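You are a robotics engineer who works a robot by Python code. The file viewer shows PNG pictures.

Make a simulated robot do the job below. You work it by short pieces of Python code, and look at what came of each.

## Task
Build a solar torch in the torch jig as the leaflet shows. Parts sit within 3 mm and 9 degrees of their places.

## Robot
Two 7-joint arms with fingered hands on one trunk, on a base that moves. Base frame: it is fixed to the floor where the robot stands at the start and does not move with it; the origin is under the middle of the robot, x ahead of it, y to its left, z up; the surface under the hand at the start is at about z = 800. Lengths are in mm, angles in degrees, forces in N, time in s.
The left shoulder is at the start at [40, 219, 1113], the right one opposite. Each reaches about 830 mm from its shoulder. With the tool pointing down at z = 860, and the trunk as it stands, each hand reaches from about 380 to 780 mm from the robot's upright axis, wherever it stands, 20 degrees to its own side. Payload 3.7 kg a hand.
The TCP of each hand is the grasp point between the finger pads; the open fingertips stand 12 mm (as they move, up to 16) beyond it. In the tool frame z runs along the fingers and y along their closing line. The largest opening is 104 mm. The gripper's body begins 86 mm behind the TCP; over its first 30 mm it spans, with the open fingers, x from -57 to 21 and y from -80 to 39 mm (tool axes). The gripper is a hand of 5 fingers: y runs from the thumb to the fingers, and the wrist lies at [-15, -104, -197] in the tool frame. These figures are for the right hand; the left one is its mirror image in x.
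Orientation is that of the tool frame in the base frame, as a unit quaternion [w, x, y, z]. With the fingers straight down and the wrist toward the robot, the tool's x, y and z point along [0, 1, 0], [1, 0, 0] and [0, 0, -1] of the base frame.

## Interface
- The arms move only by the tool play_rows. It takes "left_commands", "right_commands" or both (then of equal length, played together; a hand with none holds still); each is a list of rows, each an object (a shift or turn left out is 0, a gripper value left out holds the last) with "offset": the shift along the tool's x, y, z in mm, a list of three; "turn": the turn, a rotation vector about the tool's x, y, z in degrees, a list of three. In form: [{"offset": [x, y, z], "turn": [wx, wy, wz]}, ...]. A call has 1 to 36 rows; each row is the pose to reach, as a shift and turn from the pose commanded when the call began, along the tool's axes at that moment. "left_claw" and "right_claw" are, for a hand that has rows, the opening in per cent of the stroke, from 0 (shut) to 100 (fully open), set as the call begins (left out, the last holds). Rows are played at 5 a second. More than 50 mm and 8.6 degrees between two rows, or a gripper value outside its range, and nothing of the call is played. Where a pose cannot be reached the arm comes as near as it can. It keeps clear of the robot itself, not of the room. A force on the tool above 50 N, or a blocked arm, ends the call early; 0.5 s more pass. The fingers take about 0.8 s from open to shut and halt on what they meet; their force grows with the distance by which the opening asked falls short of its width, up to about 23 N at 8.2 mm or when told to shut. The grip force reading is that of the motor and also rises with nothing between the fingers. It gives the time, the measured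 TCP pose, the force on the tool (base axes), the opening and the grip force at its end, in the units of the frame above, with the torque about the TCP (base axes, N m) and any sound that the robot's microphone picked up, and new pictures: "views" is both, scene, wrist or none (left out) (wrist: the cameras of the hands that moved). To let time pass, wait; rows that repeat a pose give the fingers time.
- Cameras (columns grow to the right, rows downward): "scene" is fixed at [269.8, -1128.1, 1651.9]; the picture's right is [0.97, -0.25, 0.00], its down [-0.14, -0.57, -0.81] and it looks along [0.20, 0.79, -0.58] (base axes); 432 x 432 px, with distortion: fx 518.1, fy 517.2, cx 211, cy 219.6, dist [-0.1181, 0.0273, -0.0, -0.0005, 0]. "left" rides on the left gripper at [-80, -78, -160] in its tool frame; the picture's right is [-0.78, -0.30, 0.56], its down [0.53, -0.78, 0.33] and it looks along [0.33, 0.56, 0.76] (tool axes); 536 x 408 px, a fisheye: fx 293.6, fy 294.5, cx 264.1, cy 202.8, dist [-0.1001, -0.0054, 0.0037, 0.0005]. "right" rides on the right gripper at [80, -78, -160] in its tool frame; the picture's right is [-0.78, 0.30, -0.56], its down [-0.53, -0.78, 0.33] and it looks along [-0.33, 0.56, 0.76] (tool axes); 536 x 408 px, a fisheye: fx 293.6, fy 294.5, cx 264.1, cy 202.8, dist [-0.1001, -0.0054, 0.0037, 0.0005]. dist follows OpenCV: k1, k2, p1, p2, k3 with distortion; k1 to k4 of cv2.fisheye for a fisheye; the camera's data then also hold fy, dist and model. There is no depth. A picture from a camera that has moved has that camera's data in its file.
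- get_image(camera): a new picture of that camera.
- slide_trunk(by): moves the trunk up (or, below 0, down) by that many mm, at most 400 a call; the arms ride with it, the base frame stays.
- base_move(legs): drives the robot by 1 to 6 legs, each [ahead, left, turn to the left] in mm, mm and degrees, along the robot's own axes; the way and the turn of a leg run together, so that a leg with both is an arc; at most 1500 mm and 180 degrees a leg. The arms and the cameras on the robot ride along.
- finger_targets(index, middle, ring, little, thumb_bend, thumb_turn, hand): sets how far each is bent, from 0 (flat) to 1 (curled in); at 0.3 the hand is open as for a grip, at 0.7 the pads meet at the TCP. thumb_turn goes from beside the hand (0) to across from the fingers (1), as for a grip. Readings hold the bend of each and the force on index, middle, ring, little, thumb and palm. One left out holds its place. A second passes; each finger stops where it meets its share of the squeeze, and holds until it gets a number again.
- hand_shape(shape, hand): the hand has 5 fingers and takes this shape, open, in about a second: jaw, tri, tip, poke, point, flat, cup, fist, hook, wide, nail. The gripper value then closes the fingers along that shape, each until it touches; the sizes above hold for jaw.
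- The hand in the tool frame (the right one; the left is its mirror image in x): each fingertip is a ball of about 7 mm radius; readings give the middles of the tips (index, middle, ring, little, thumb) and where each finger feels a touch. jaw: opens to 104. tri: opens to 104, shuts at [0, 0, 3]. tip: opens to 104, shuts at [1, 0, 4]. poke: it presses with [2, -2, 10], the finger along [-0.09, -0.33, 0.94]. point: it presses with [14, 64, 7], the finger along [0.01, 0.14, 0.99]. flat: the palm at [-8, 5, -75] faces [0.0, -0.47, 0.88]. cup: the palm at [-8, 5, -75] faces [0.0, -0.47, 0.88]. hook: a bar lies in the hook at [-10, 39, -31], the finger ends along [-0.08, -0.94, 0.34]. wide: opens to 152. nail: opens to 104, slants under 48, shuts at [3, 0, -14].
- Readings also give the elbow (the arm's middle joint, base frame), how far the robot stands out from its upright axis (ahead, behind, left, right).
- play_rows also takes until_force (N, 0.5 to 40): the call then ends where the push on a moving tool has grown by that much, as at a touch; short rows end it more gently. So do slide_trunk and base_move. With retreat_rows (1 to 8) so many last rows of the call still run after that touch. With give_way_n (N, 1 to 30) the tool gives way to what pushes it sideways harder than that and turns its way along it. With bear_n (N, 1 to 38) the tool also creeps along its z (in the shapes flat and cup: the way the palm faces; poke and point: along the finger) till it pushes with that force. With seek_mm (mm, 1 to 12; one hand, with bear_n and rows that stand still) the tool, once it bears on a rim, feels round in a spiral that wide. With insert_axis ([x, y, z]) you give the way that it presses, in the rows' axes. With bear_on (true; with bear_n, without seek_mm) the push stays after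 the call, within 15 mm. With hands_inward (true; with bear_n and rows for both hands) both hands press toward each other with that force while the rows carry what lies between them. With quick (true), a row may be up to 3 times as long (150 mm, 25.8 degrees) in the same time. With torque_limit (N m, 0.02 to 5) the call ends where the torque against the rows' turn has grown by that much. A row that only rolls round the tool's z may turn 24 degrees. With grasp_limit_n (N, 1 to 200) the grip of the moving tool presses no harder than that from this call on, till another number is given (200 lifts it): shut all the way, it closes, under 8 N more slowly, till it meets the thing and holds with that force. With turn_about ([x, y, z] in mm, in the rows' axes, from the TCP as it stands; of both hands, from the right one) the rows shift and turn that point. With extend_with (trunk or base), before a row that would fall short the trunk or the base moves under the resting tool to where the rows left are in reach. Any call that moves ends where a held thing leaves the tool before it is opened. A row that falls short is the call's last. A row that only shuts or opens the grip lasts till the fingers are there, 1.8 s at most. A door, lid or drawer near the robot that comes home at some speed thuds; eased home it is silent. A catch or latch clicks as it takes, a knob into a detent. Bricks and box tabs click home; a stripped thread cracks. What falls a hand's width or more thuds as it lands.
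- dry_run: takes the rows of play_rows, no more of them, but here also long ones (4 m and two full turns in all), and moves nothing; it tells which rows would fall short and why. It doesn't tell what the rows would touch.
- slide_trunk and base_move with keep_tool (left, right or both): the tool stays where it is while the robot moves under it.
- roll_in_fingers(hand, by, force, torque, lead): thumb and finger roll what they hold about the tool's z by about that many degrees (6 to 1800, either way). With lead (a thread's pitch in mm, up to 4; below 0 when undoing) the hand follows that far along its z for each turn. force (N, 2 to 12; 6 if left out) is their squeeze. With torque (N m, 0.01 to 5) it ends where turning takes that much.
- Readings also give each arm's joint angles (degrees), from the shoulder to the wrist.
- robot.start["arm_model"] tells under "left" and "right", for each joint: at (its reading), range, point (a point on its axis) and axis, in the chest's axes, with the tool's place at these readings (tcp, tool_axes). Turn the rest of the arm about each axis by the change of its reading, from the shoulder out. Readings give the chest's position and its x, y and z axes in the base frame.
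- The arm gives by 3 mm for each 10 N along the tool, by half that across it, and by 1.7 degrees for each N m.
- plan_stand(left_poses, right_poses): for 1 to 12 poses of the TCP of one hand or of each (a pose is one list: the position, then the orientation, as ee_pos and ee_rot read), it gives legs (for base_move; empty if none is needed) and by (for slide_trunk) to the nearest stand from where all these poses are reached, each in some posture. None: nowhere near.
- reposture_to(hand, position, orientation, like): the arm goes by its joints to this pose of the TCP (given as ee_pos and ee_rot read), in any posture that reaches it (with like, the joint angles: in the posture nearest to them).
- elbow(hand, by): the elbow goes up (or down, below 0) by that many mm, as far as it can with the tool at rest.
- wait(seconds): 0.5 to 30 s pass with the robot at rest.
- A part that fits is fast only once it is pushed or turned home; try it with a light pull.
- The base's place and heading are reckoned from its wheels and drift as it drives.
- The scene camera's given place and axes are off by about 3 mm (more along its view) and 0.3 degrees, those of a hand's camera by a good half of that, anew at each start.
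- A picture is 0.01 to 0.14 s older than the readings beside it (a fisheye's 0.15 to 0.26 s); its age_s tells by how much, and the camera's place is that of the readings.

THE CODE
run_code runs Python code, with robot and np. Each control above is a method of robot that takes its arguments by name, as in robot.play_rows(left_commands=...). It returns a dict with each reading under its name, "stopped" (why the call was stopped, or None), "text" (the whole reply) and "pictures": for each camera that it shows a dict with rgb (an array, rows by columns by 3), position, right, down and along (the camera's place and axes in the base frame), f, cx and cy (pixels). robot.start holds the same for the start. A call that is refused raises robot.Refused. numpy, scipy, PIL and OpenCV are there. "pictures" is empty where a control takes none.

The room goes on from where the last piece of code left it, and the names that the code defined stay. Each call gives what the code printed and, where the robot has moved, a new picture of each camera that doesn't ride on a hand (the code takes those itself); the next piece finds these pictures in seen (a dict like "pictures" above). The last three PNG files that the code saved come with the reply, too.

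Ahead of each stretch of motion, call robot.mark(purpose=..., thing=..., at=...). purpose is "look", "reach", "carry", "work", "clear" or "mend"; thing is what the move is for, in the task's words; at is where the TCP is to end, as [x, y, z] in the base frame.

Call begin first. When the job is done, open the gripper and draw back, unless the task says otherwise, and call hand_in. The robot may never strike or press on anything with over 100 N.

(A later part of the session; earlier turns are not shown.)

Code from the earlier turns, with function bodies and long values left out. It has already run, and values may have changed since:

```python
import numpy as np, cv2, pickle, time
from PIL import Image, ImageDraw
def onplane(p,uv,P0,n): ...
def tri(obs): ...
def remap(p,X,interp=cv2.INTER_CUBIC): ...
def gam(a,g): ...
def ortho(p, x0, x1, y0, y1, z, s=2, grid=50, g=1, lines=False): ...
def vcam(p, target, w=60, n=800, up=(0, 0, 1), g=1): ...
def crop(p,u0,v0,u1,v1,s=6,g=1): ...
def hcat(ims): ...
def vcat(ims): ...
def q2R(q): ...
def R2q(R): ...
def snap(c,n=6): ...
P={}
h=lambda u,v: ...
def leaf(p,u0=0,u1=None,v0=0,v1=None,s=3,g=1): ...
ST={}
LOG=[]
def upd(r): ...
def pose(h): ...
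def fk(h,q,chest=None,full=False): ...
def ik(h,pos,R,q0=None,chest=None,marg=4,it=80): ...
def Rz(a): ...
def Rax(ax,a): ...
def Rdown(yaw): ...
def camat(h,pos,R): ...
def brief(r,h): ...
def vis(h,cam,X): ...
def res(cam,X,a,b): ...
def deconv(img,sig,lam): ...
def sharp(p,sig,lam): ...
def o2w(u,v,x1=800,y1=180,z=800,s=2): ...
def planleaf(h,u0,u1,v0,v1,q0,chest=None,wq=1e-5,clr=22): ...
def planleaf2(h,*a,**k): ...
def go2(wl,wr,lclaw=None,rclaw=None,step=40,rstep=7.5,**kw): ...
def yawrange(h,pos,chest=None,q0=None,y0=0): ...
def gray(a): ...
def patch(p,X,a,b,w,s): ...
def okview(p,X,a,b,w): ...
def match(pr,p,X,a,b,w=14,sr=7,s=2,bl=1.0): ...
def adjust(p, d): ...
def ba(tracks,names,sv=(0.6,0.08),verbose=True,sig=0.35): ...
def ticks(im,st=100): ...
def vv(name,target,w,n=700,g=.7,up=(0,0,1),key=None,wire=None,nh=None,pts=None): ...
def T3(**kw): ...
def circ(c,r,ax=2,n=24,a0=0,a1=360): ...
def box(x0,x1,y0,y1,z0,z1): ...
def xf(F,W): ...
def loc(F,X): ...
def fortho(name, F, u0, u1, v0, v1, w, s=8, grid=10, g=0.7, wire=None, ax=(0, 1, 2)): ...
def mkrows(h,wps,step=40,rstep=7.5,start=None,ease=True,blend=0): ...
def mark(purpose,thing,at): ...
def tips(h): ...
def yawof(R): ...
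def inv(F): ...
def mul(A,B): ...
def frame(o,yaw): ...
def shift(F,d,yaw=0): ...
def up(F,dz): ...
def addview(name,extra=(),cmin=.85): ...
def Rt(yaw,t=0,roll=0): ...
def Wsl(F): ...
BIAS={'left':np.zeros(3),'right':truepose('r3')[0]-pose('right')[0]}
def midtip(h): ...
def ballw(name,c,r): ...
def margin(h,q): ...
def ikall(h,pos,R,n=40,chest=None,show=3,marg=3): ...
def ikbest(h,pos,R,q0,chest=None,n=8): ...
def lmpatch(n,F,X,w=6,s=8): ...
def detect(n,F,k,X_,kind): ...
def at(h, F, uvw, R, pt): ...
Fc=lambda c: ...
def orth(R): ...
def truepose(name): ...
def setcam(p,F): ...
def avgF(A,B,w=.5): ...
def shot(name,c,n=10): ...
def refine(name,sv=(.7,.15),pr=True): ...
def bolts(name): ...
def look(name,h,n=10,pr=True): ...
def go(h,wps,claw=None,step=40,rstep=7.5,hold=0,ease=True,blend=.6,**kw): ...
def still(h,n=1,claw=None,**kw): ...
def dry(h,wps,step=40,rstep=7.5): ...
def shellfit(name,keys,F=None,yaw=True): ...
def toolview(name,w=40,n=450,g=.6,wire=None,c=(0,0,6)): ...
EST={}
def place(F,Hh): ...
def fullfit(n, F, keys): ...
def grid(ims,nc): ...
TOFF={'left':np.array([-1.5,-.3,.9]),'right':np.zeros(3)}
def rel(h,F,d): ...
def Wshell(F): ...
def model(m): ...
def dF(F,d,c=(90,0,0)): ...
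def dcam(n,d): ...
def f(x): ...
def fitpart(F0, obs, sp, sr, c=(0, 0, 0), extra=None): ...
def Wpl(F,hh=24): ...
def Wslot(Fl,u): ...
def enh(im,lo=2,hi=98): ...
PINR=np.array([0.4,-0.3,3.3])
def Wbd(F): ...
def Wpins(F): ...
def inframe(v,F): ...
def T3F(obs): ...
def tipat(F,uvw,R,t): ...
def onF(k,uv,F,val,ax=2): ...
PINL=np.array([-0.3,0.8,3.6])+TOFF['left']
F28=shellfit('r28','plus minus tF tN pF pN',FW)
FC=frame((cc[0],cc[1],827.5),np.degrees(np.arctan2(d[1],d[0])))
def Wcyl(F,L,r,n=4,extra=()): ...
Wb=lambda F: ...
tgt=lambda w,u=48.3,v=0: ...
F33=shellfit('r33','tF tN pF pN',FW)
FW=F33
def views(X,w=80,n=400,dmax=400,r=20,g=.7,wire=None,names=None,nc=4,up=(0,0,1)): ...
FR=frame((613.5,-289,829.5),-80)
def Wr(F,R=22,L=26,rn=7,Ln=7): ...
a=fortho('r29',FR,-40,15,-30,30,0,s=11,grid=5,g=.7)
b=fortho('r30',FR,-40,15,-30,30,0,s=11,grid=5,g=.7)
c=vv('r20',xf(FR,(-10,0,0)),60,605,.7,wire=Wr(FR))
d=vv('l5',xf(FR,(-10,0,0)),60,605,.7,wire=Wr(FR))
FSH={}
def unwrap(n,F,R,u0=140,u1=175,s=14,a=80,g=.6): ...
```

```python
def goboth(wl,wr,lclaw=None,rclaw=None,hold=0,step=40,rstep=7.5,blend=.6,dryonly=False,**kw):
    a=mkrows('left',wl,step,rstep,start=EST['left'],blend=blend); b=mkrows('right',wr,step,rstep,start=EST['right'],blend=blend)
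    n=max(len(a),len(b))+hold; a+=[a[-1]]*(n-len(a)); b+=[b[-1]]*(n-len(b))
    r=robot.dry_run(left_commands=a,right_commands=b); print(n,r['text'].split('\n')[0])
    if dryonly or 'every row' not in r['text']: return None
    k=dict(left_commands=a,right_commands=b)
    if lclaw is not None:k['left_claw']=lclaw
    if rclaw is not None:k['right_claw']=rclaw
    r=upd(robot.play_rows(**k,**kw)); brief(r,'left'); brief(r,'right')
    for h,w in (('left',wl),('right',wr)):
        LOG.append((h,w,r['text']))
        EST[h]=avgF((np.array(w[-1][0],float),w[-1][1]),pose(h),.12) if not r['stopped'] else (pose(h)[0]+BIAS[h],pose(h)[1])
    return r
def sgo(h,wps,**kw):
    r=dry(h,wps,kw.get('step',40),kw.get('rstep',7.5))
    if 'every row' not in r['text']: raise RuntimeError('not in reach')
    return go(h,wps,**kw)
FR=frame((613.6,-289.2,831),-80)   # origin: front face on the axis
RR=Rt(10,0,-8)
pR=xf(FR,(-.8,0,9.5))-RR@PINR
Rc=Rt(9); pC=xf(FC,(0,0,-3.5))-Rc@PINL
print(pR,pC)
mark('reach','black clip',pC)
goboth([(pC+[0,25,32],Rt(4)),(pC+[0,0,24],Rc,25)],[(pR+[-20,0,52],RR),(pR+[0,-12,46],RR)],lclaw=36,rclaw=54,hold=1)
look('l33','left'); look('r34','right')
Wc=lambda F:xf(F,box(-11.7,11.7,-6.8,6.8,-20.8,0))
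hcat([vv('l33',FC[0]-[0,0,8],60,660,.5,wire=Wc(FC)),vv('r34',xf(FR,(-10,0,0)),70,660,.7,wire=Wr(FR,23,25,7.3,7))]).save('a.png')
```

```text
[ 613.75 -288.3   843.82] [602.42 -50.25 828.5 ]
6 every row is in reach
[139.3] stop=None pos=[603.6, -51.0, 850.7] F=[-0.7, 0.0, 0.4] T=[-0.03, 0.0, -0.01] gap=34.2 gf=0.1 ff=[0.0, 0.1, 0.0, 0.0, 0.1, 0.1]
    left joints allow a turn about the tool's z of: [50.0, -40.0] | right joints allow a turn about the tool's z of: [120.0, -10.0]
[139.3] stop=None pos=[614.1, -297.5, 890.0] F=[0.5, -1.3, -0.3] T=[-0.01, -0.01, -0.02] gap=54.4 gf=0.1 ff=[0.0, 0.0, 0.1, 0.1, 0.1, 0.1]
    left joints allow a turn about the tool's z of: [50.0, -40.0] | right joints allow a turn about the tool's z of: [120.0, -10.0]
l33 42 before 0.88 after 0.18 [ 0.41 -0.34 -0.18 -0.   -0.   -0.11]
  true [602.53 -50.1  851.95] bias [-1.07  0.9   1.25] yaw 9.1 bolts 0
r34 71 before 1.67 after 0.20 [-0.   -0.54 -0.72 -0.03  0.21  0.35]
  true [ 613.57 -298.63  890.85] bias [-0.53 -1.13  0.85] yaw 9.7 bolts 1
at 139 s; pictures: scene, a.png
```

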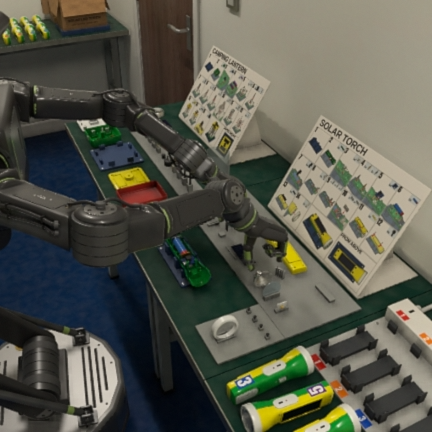

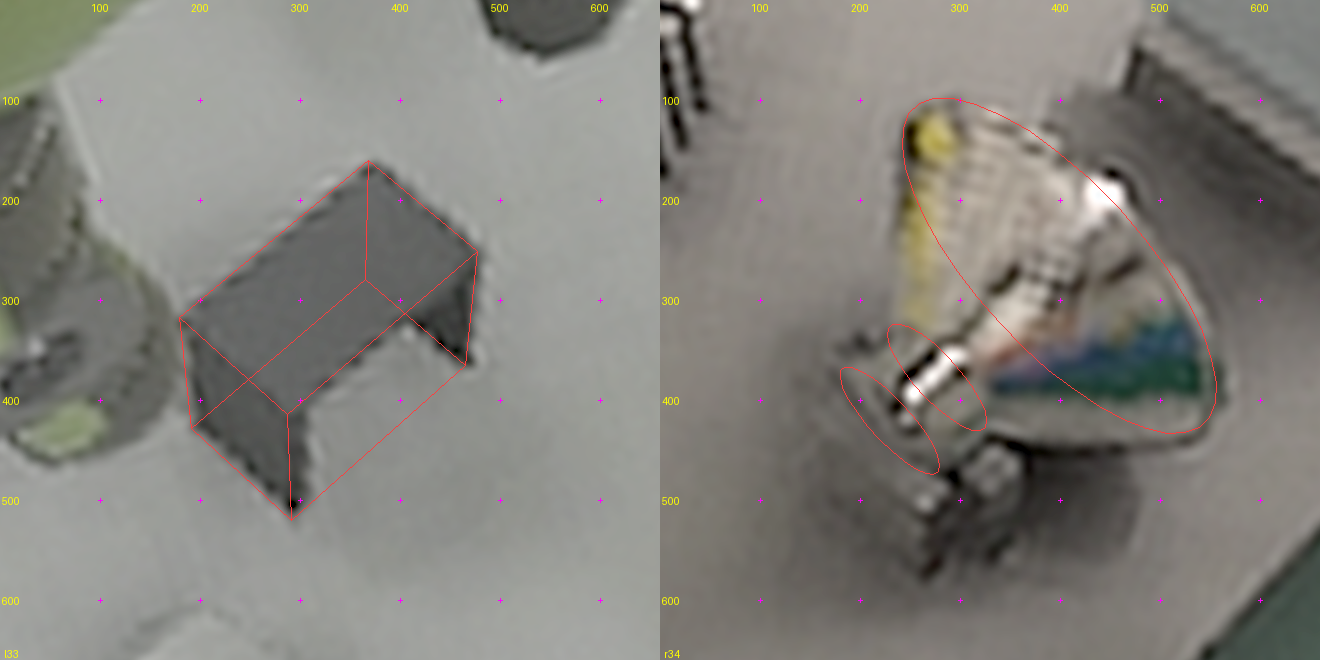

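```python
go('left',[(pC+[0,0,9],Rc,15),(pC,Rc,9)],until_force=4)
still('left',2,claw=0,grasp_limit_n=6)
T=look('l34','left')
print(loc(FC,xf(T,np.array(ST['left_fingertips'])[[0,4]]+TOFF['left'])))
vv('l34',FC[0]-[0,0,8],60,800,.5,wire=Wc(FC)).save('a.png')
```

```text
[140.7] stop=None pos=[603.9, -49.3, 826.8] F=[0.9, -0.7, -0.3] T=[0.0, 0.0, 0.01] gap=34.2 gf=0.1 ff=[0.1, 0.1, 0.1, 0.0, 0.0, 0.0]
    left joints allow a turn about the tool's z of: [50.0, -40.0]
[142.2] stop=None pos=[603.7, -49.5, 826.9] F=[0.3, 0.0, 0.2] T=[-0.02, -0.01, -0.02] gap=20.3 gf=6.3 ff=[5.3, 0.0, 0.0, 0.0, 5.3, 0.0]
    left joints allow a turn about the tool's z of: [50.0, -40.0]
   tips [0.6, 17.3, 3.7] [0.3, -16.9, 2.9] touch [[-0.5, 11.9, 3.9], None, None, None, [0.4, -12.2, 3.1]] meanF [0.03, -0.07, 0.32]
l34 35 before 0.84 after 0.18 [-0.22 -0.16 -0.83 -0.06 -0.04 -0.08]
  true [602.82 -49.78 828.6 ] bias [-0.88 -0.28  1.7 ] yaw 9.1 bolts 0
[[ 16.97   1.37  -3.47]
 [-17.23   0.93  -2.73]]
at 142 s; pictures: scene, a.png
```

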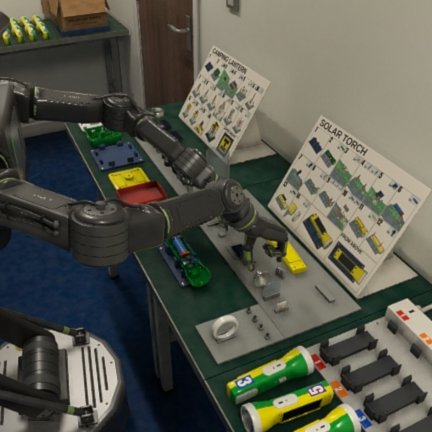

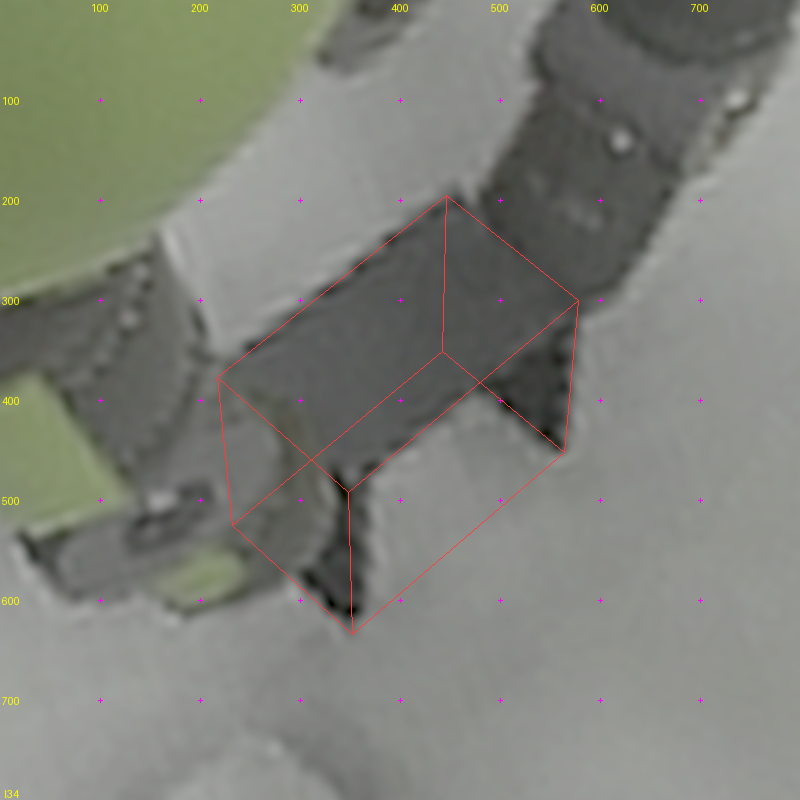

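```python
Hc=mul(inv(T),shift(FC,(.4,0,.2)))
tgtc=lambda w,u=49.4,v=0,H=None:place(shift(FW,(u,v,w),90),Hc if H is None else H)
pH,RH=tgtc(33)
p0=EST['left'][0]
wps=[(p0+[0,0,18],Rc,20),(p0+[-25,-12,62],Rc),(pH+[25,15,16],RH),(pH+[0,0,8],RH,25),(pH,RH,15)]
mark('carry','black clip',tgtc(11)[0])
sgo('left',wps,hold=1,blend=.5)
T=look('l35','left')
F35=shellfit('l35','pF pN tN',FW,yaw=False)
Fh=mul(T,Hc); print(loc(FW,Fh[0]))
vv('l35',xf(FW,(60,0,12)),110,1000,.6,wire=Wc(Fh)+Wshell(FW)+Wb(shift(FW,(48.6,0,0)))).save('a.png')
```

```text
9 rows: every row is in reach
left fingertips at the last pose, as now bent (base frame): [[465.0, -137.0, 872.0], [443.0, -132.0, 929.0], [436.0, -116.0, 937.0], [433.0, -106.0, 943.0], [431.0, -143.0, 873.0]]
[144.4] stop=None pos=[446.4, -138.9, 874.4] F=[-0.1, 0.7, -0.2] T=[0.03, 0.01, -0.01] gap=20.4 gf=5.2 ff=[5.2, 0.0, 0.0, 0.1, 5.3, 0.1]
    left joints allow a turn about the tool's z of: [80.0, -40.0]
l35 56 before 1.59 after 0.16 [ 1.42  0.17 -1.05 -0.18 -0.03  0.03]
  true [ 446.89 -138.5   876.74] bias [0.49 0.4  2.34] yaw 10.5 bolts 1
l35 shell at [ 0.09 -1.08 -1.72] yaw 0.22 {'pF': [-0.2, -0.1], 'pN': [-0.1, -0.1], 'tN': [1.2, 2.1]}
[47.6  -0.7  33.26]
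at 144 s; pictures: scene, a.png
```

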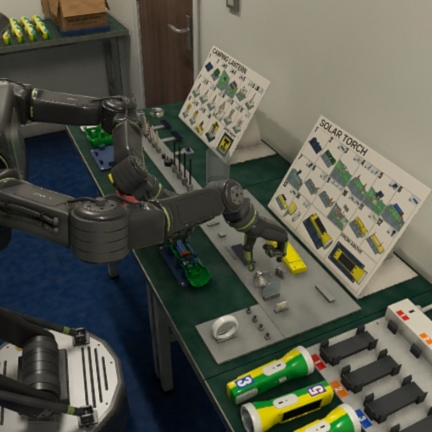

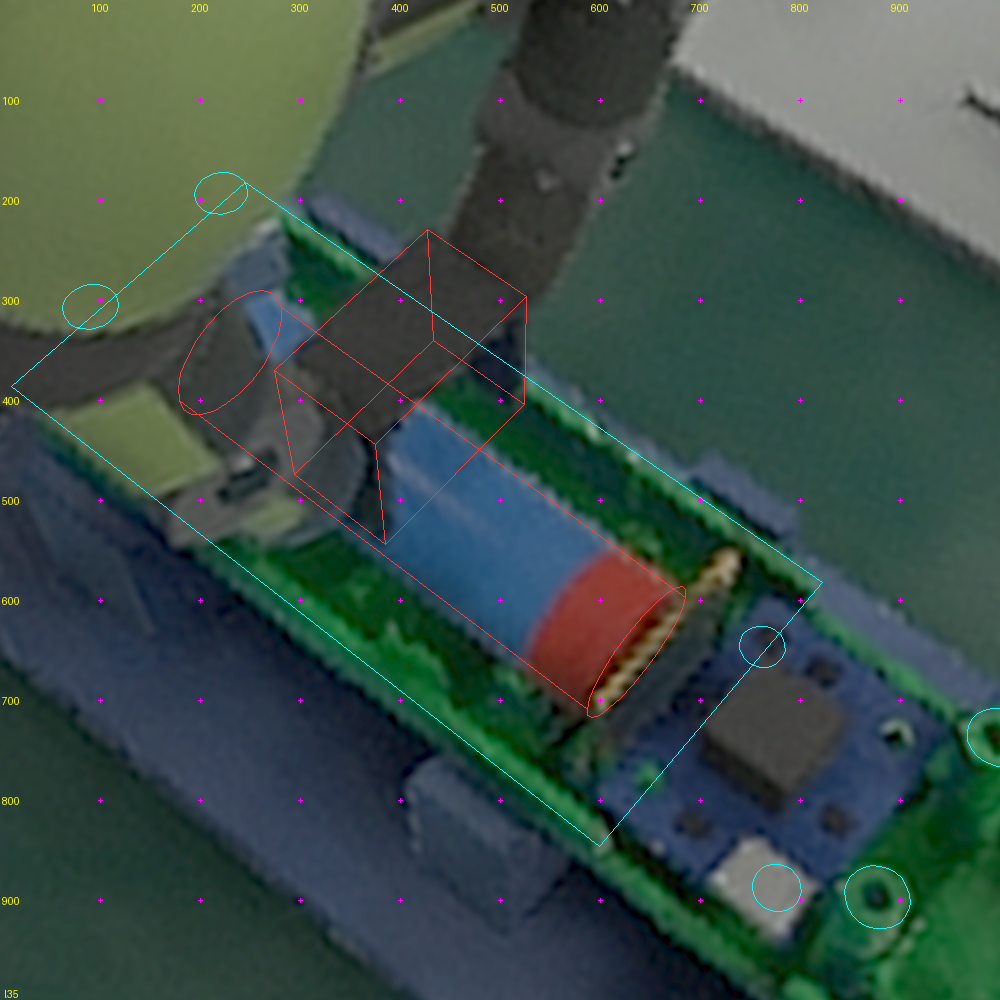

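```python
go('left',[(*tgtc(31,49.3),3),(*tgtc(10.3,49.3),4.5)],until_force=2.5,ease=False,blend=0,hold=1)
T=look('l36','left')
F36=shellfit('l36','pF pN',FW,yaw=False)
Fh=mul(T,Hc); print(loc(F36,Fh[0]),ST['left_touch'])
vv('l36',xf(FW,(55,0,5)),80,900,.6,wire=Wc(Fh)+Wshell(FW)).save('a.png')
```

```text
[146.0] stop=None pos=[448.9, -140.1, 854.4] F=[-0.6, -0.6, 1.4] T=[0.03, -0.02, 0.02] gap=20.3 gf=5.8 ff=[6.8, 0.0, 0.0, 0.0, 5.4, 0.0]
    left joints allow a turn about the tool's z of: [80.0, -40.0]
l36 50 before 0.87 after 0.25 [ 0.5   0.33 -1.12 -0.06  0.    0.02]
  true [ 448.8  -139.75  855.26] bias [-0.1   0.35  0.86] yaw 10.5 bolts 1
l36 shell at [-0.01 -1.36 -1.72] yaw 0.22 {'pF': [0.0, -0.0], 'pN': [0.0, -0.0]}
[49.29  1.2  11.78] [[-1.1, 13.8, 5.8], None, None, None, [0.2, -11.6, 3.0]]
at 146 s; pictures: scene, a.png
```

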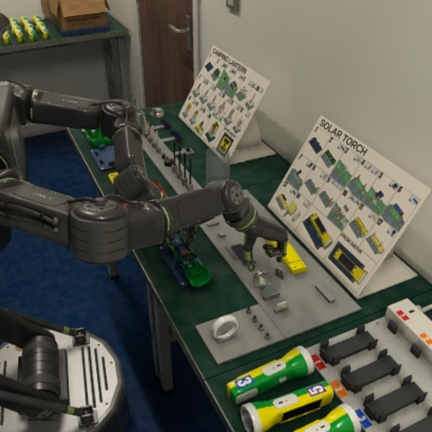

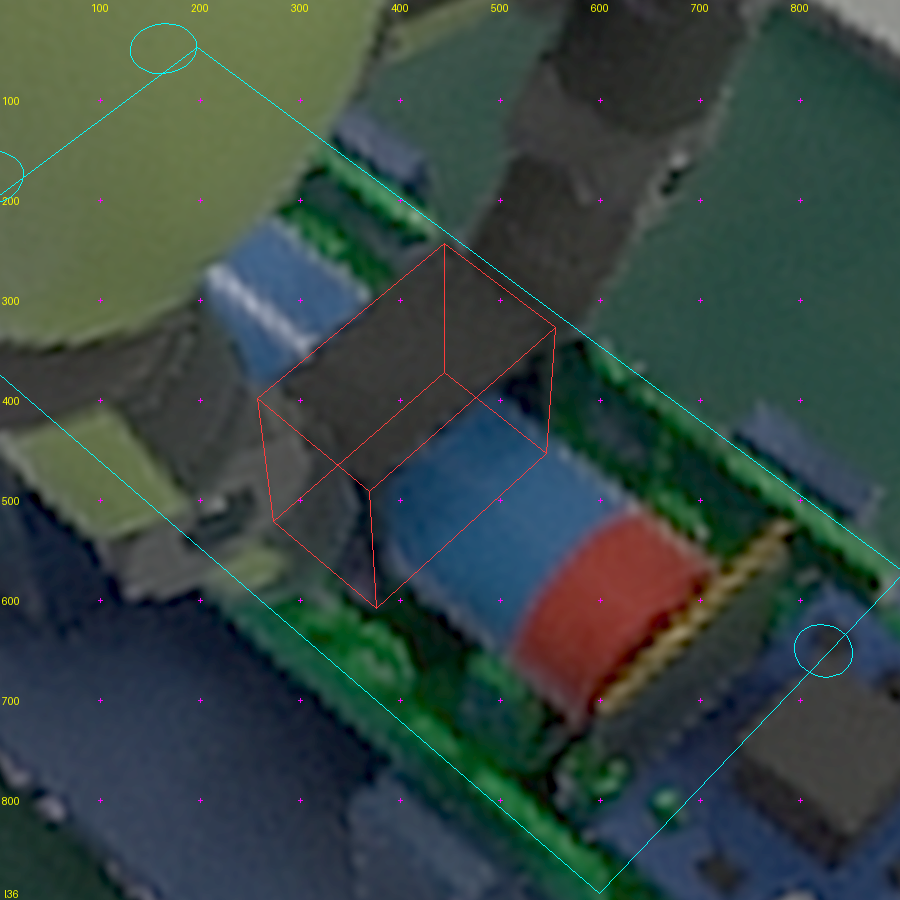

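```python
views((468,42,815),60,400,dmax=330,r=15,g=.7,nc=4).save('a.png')
views((400,27,815),60,400,dmax=330,r=15,g=.7,nc=4).save('b.png')
```

```text
[('l11', [363.0, 107.0, 984.0]), ('l12', [401.0, 24.0, 948.0]), ('l13', [401.0, 28.0, 930.0]), ('l18', [392.0, 71.0, 949.0]), ('l19', [391.0, 71.0, 930.0]), ('r31', [354.0, -55.0, 1021.0]), ('r32', [353.0, -55.0, 998.0])]
[('l7', [404.0, -203.0, 1047.0]), ('l11', [363.0, 107.0, 984.0]), ('l18', [392.0, 71.0, 949.0]), ('l19', [391.0, 71.0, 930.0]), ('l28', [376.0, -199.0, 1026.0]), ('r31', [354.0, -55.0, 1021.0]), ('r32', [353.0, -55.0, 998.0])]
at 146 s; pictures: a.png, b.png
```

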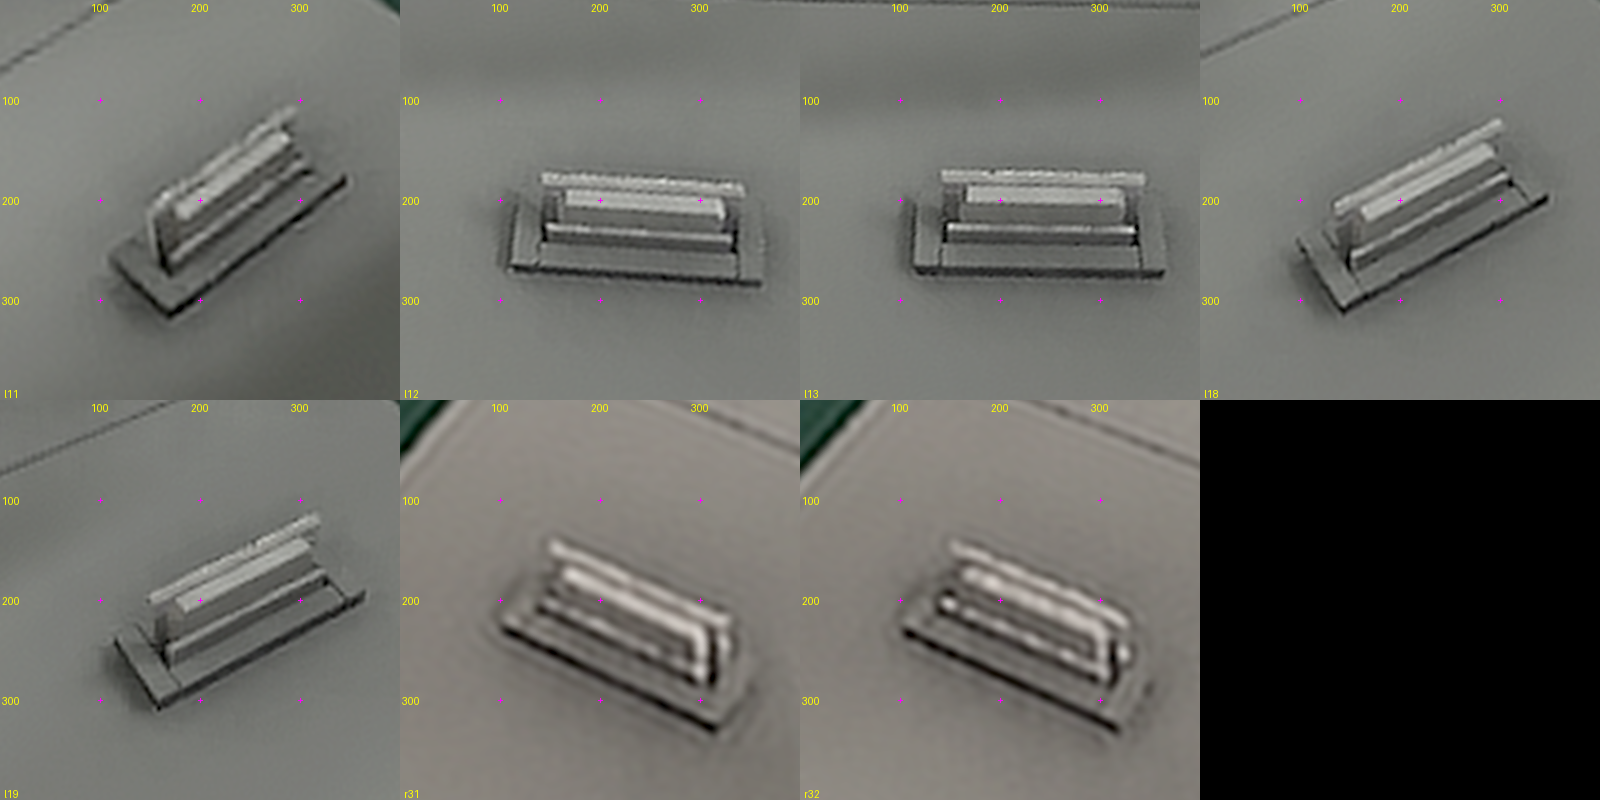

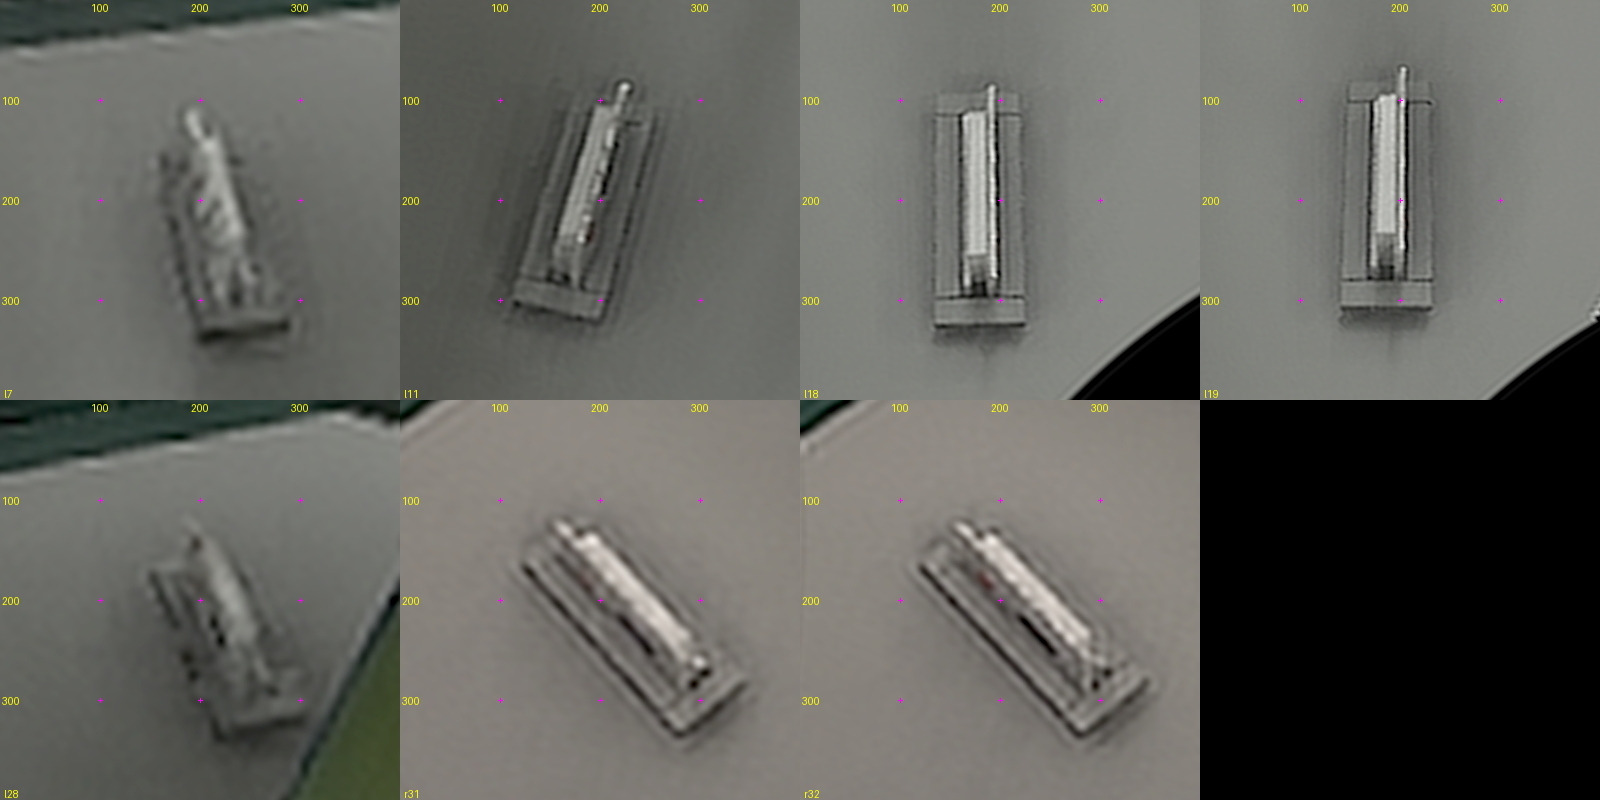

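```python
FW=avgF(FW,F36,.5)
p0,R0=EST['left']
pI=np.array([469,39,846.]); RI=Rt(10.3)
mark('clear','black clip',pI)
sgo('left',[(p0+[0,0,.6],R0,.6),(p0+[0,0,5],R0,4),(p0+[0,0,28],R0,15),(p0+[8,60,38],R0),(pI+[0,-15,25],RI),(pI,RI,25)],claw=27,hold=1,blend=.3,ease=False)
look('l37','left')
shot('r35','right'); addview('r35'); bolts('r35'); refine('r35')
F37=shellfit('l37','tF tN pF pN',FW)
Fcl=shift(FW,(49.3,0,11.2),90)
hcat([vv(n,xf(FW,(50,0,3)),90,650,.6,wire=Wc(Fcl)+Wshell(FW)) for n in ['l37','r35']]).save('a.png')
```

```text
11 rows: every row is in reach
left fingertips at the last pose, as now bent (base frame): [[485.0, 41.0, 839.0], [465.0, 45.0, 901.0], [459.0, 61.0, 908.0], [457.0, 73.0, 914.0], [451.0, 34.0, 840.0]]
[149.2] stop=None pos=[468.0, 40.0, 841.4] F=[-0.9, 0.4, 0.1] T=[-0.01, 0.03, -0.03] gap=27.6 gf=0.2 ff=[0.0, 0.0, 0.1, 0.1, 0.0, 0.0]
    left joints allow a turn about the tool's z of: [70.0, -280.0]
l37 12 before 1.28 after 0.31 [-0.87  0.07 -0.19  0.08 -0.04 -0.08]
  true [468.42  38.57 843.08] bias [ 0.42 -1.43  1.68] yaw 10.5 bolts 2
r35 72 before 0.64 after 0.16 [-0.23 -0.44 -0.7   0.01  0.04 -0.22]
l37 shell at [ 0.09  1.62 -1.72] yaw 2.62 {'tF': [0.2, -0.0], 'tN': [-0.1, -0.1], 'pF': [0.0, 2.5], 'pN': [0.0, 2.5]}
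at 149 s; pictures: scene, a.png
```

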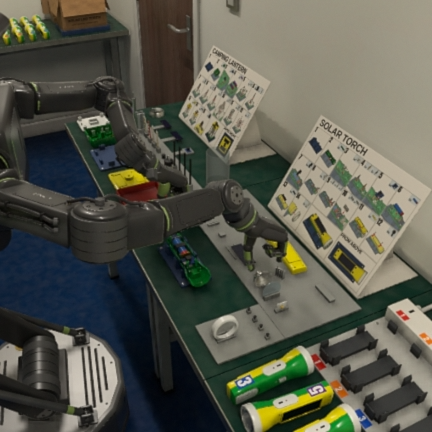

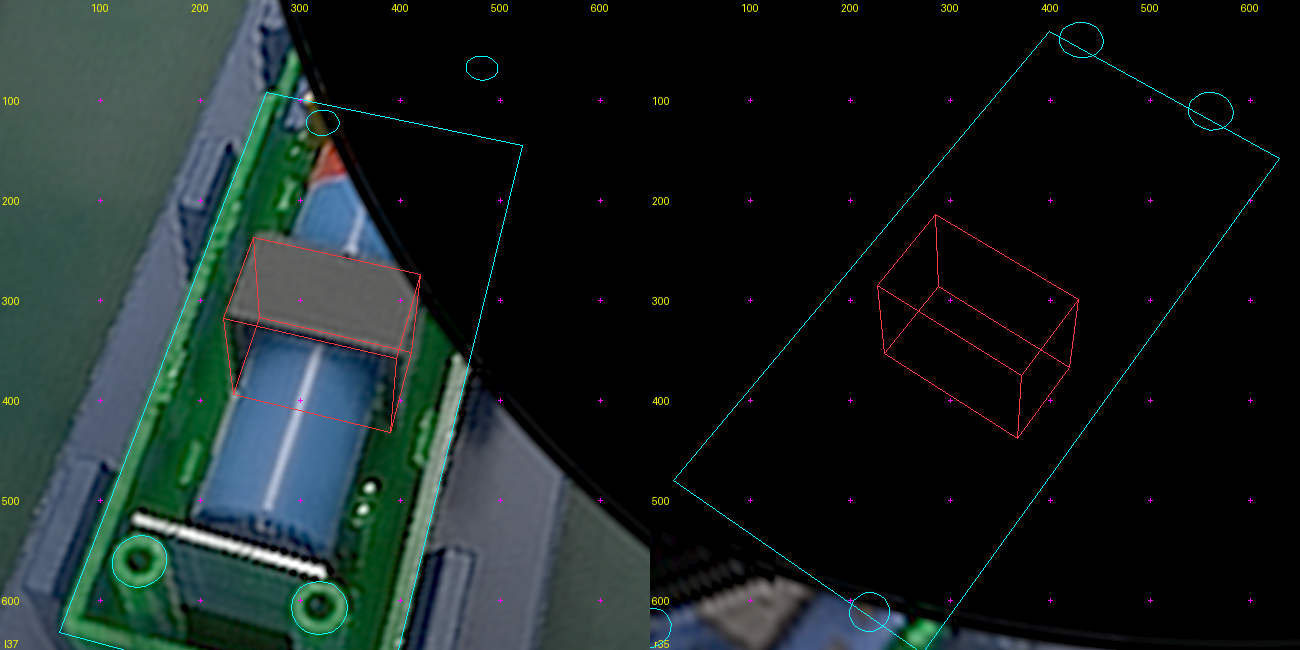

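```python
mark('reach','reflector',pR)
sgo('right',[(pR+[0,0,28],RR,20),(pR+[0,0,12],RR,15)],hold=1)
T=look('r36','right')
Wrf=lambda F:xf(F,[circ((0,0,0),23,0,48),circ((-18,0,0),7.3,0),circ((-25,0,0),7.3,0)])
grid([vv(n,xf(FR,(-8,0,0)),62,620,.7,wire=Wrf(FR),up=(0,0,1) if n not in('r29','r30') else FR[1][:,1]) for n in ['r36','r20','r29','r30']],2).save('a.png')
```

```text
4 rows: every row is in reach
right fingertips at the last pose, as now bent (base frame): [[647.0, -282.0, 852.0], [609.0, -289.0, 903.0], [609.0, -305.0, 914.0], [610.0, -315.0, 922.0], [577.0, -294.0, 853.0]]
[150.3] stop=None pos=[613.1, -287.5, 855.4] F=[0.4, 0.4, -0.5] T=[0.05, -0.02, -0.02] gap=54.4 gf=0.1 ff=[0.1, 0.0, 0.0, 0.0, 0.0, 0.0]
    right joints allow a turn about the tool's z of: [120.0, -10.0]
r36 67 before 1.57 after 0.18 [-1.09 -1.07 -2.25  0.01  0.12 -0.05]
  true [ 612.9  -288.89  858.12] bias [-0.2  -1.39  2.72] yaw 10.1 bolts 1
at 150 s; pictures: scene, a.png
```

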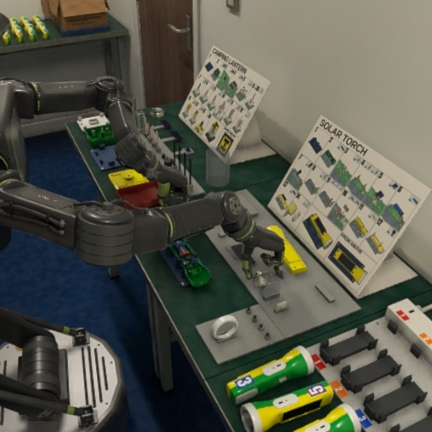

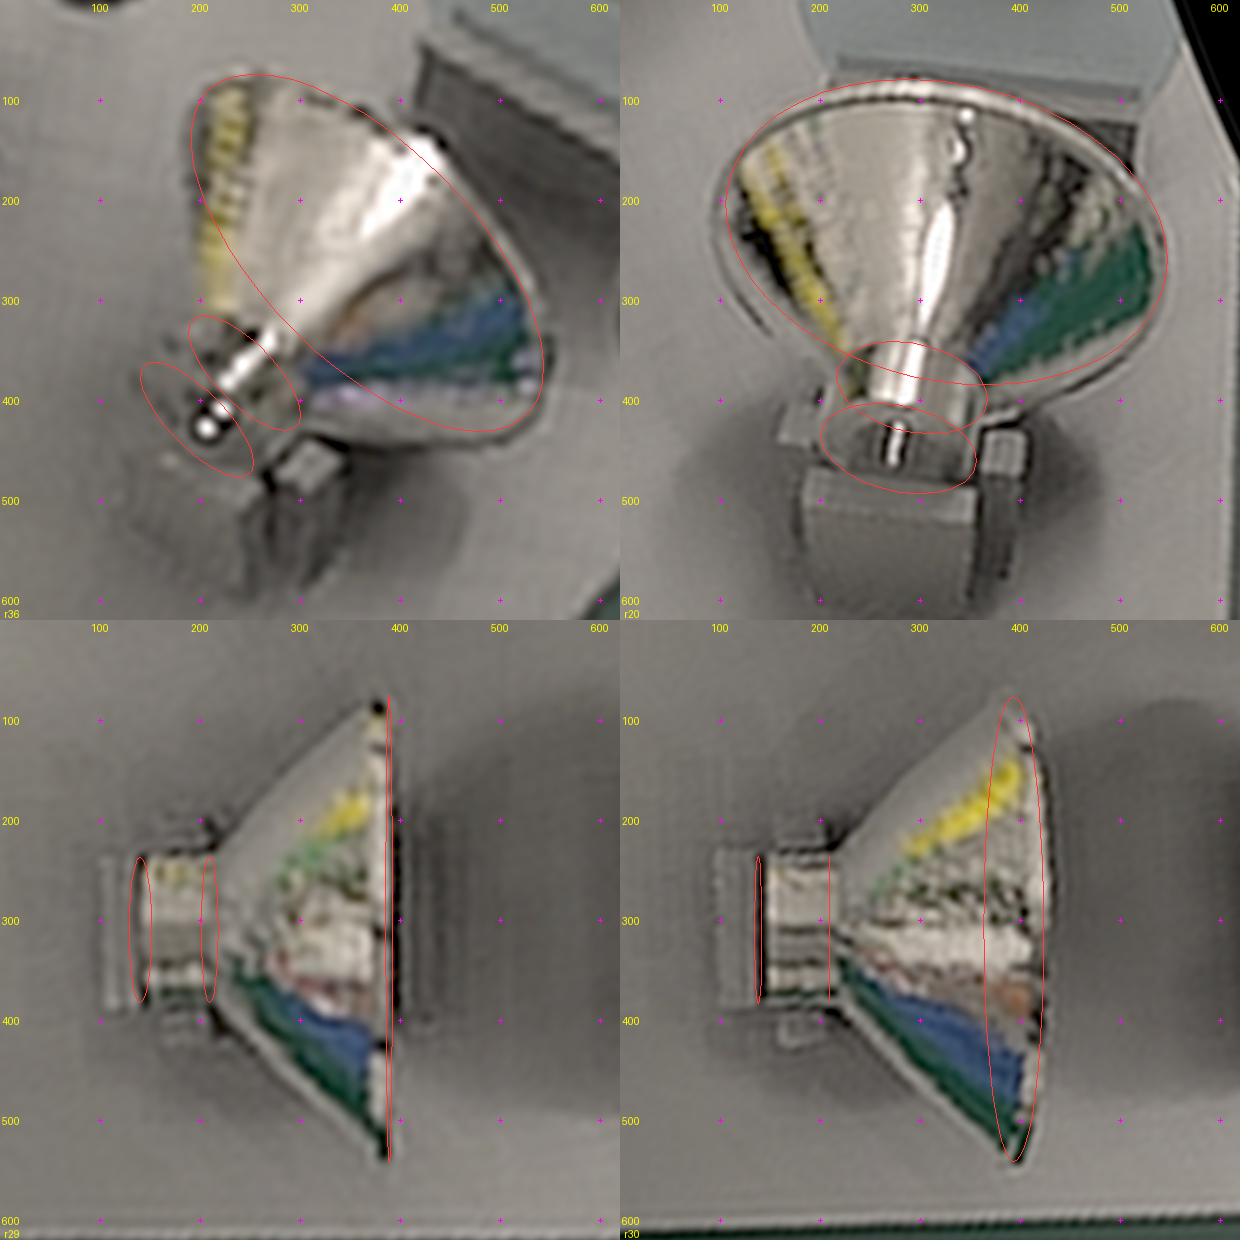

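```python
FR=shift(FR,(0.1,-0.3,0))
pR=xf(FR,(-.9,0,9))-RR@PINR
go('right',[(pR,RR,8)],until_force=4)
still('right',2,claw=0,grasp_limit_n=6)
T=look('r37','right')
print(loc(FR,xf(T,np.array(ST['right_fingertips'])[[0,4]])))
vv('r37',xf(FR,(-6,0,0)),80,900,.7,wire=Wrf(FR)).save('a.png')
```

```text
[151.4] stop=None pos=[614.9, -288.1, 840.6] F=[0.6, 0.0, -0.2] T=[-0.04, 0.03, -0.01] gap=54.4 gf=0.1 ff=[0.1, 0.0, 0.0, 0.0, 0.0, 0.1]
    right joints allow a turn about the tool's z of: [120.0, -10.0]
[152.9] stop=None pos=[613.5, -289.5, 840.7] F=[-1.6, -3.6, 0.9] T=[0.04, 0.05, -0.1] gap=32.2 gf=6.1 ff=[4.1, 0.1, 0.1, 0.1, 4.3, 0.1]
    right joints allow a turn about the tool's z of: [120.0, -10.0]
   tips [0.3, 20.0, 3.1] [-0.1, -24.3, 3.1] touch [[5.9, 23.9, -2.9], None, None, None, [0.2, -19.9, 5.1]] meanF [-0.26, -0.91, 0.31]
r37 64 before 1.16 after 0.14 [-1.56 -0.95 -0.16 -0.02 -0.   -0.09]
  true [ 613.14 -291.31  842.19] bias [-0.36 -1.81  1.49] yaw 10.0 bolts 1
[[  2.06  19.48   8.09]
 [  2.43 -24.82   8.14]]
at 153 s; pictures: scene, a.png
```

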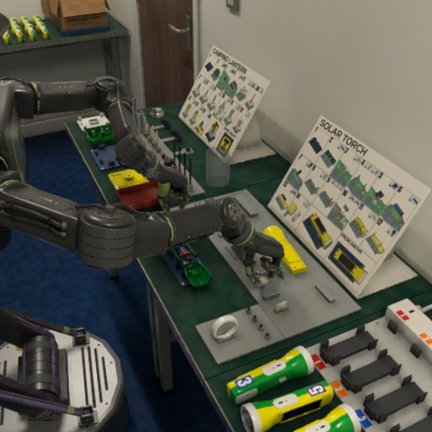

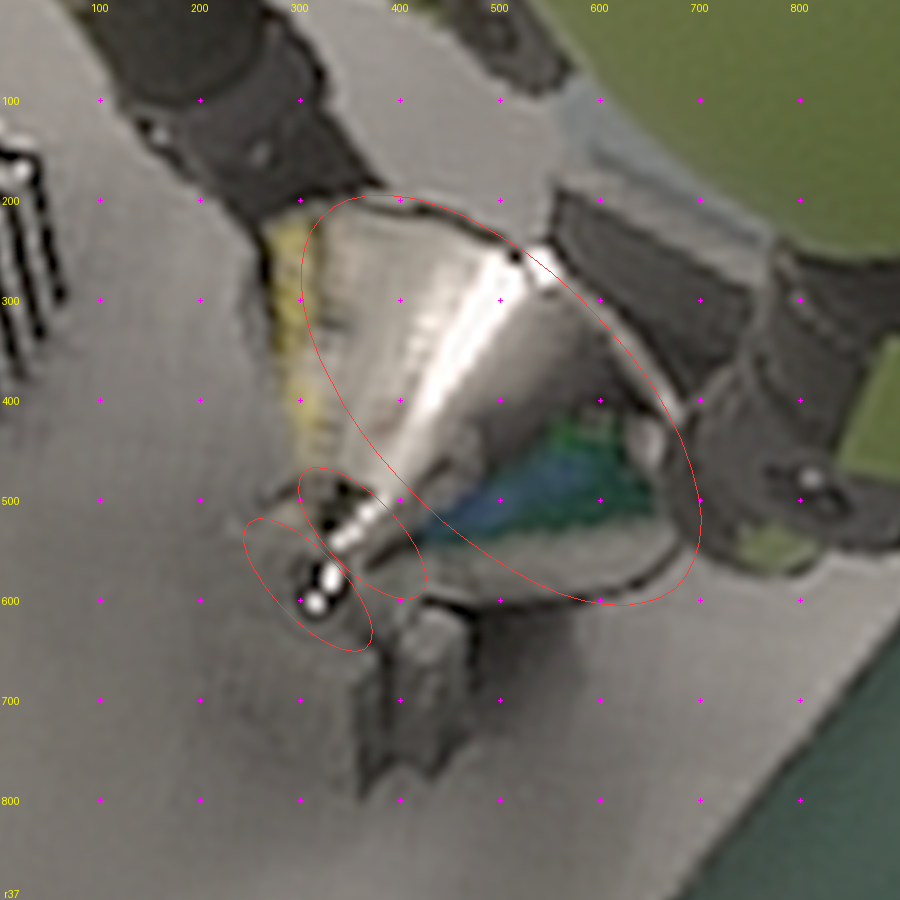

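```python
vv('r36',xf(shift(FR,(-.1,.3,0)),(-8,0,0)),62,620,.7); vv('r20',xf(shift(FR,(-.1,.3,0)),(-8,0,0)),62,620,.7)
X,e=T3(r36=(311,461),r20=(385,452)); print('ear top',loc(FR,X),e)
mark('mend','reflector',xf(FR,(-22.3,0,10)))
p0,R0=EST['right']
go('right',[(p0+[0,0,.3],R0,.3),(p0+[0,0,.6],R0,.3),(xf(FR,(-10,0,21)),RR,8),(xf(FR,(-22.3,0,21))-RR@PINR*[1,1,0],RR,10)],claw=50,hold=1,ease=False,blend=.3)
T=look('r38','right')
hcat([vv(n,xf(FR,(-10,0,0)),70,700,.7,wire=Wrf(FR)) for n in ['r36','r38']]).save('a.png')
```

```text
ear top [-18.99  -8.95  -6.35] [4.26, 4.31]
[155.8] stop=None pos=[610.9, -262.9, 850.7] F=[0.1, -0.4, 0.8] T=[-0.01, 0.0, 0.0] gap=52.2 gf=0.1 ff=[0.0, 0.1, 0.0, 0.1, 0.0, 0.1]
    right joints allow a turn about the tool's z of: [120.0, -20.0]
r38 74 before 1.57 after 0.27 [ 1.02 -0.52 -0.49  0.08  0.03 -0.21]
  true [ 609.71 -264.1   851.62] bias [-1.19 -1.2   0.92] yaw 10.3 bolts 1
at 156 s; pictures: scene, a.png
```

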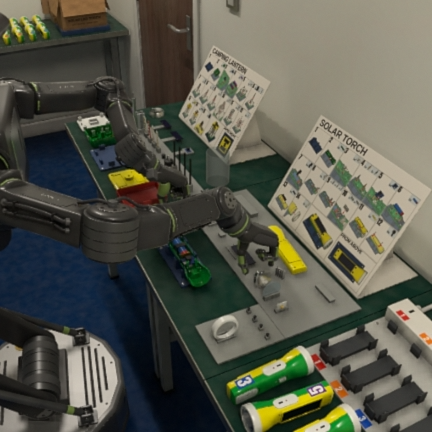

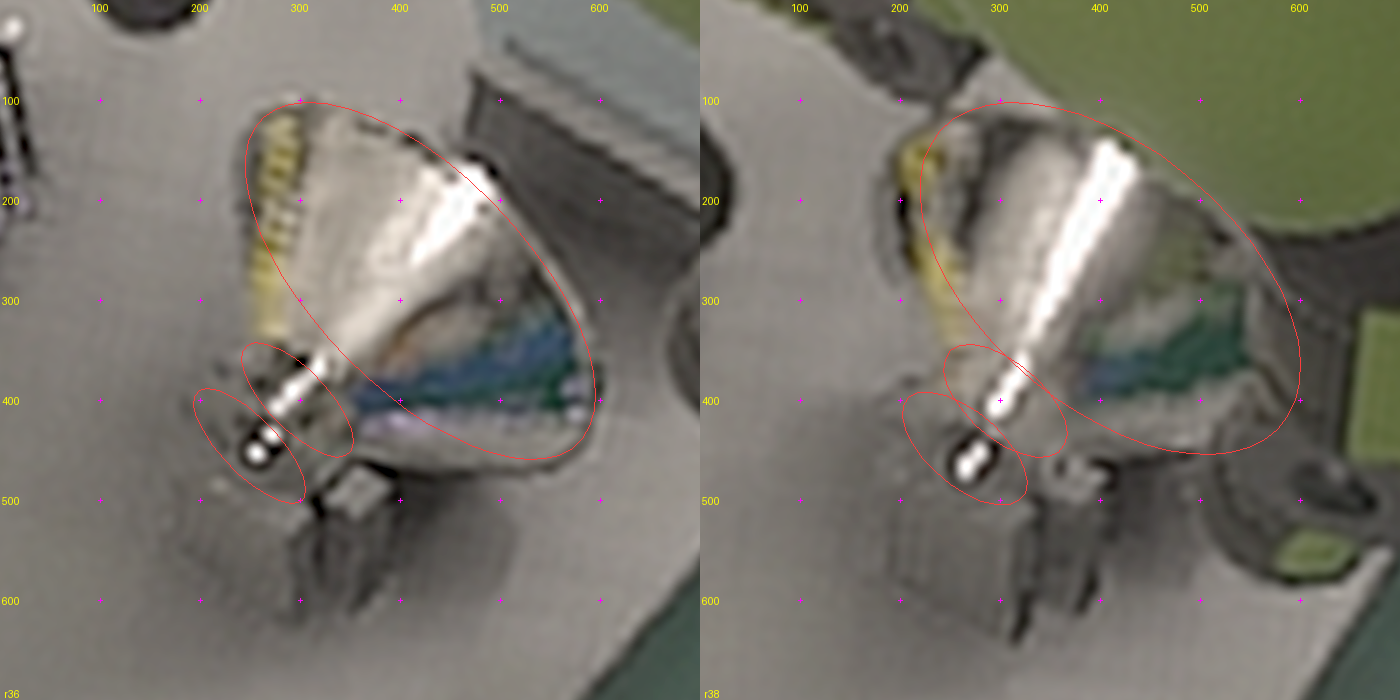

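```python
shot('s7','scene')
ims=[]
for yw,dv in [(6,0),(8,0)]:
    Ft=shift(shift(FR,(-21,dv,0),yw),(21,0,0)); ims.append(vv('r38',xf(FR,(-10,0,0)),64,640,.7,wire=Wrf(Ft)))
a=hcat(ims)
b=hcat([vv(n,xf(FSH[n],(140,0,-3)),45,430,.55,key=n+'h') for n in ['r14','l28','r33']])
vcat([a,b]).save('a.png')
```

```text
at 156 s; pictures: a.png
```

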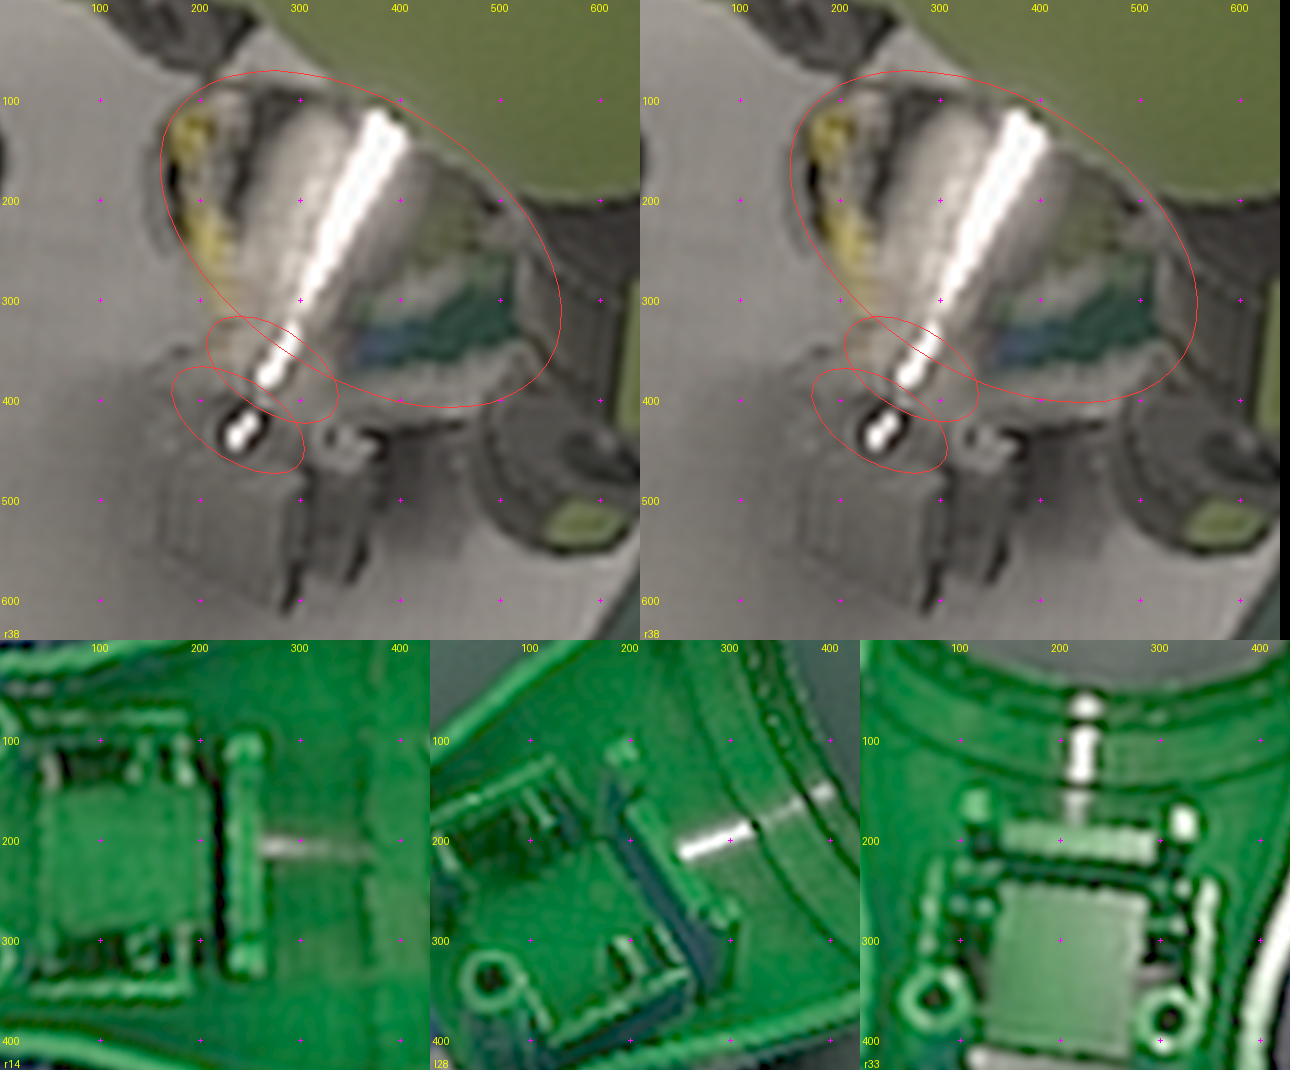

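```python
def TF(**kw): 
    X,e=T3F([(k+'h',FSH[k],uv) for k,uv in kw.items()]); return np.round(X,1),e
print('far ear',TF(r14=(243,103),l28=(191,112),r33=(117,163)))
print('near ear',TF(r14=(245,323),l28=(293,275),r33=(323,181)))
print('saddle',TF(r14=(245,213),r33=(218,203)))
print('far wall front end',TF(r14=(188,78),l28=(124,122),r33=(78,222)))
print('near wall front end',TF(r14=(190,349),l28=(256,332),r33=(349,240)))
```

```text
far ear (array([143.2,  10.8,   0.1]), [5.83, 3.32, 3.72])
near ear (array([143.1, -11.2,   0.4]), [1.83, 3.91, 4.08])
saddle (array([143.2,   0.2,  -7.3]), [2.49, 2.48])
far wall front end (array([137.2,  14.1,  -2.1]), [1.66, 2.75, 2.31])
near wall front end (array([137.3, -14.2,  -1.3]), [2.0, 6.32, 4.48])
at 156 s; pictures: none, as the robot has not moved
```

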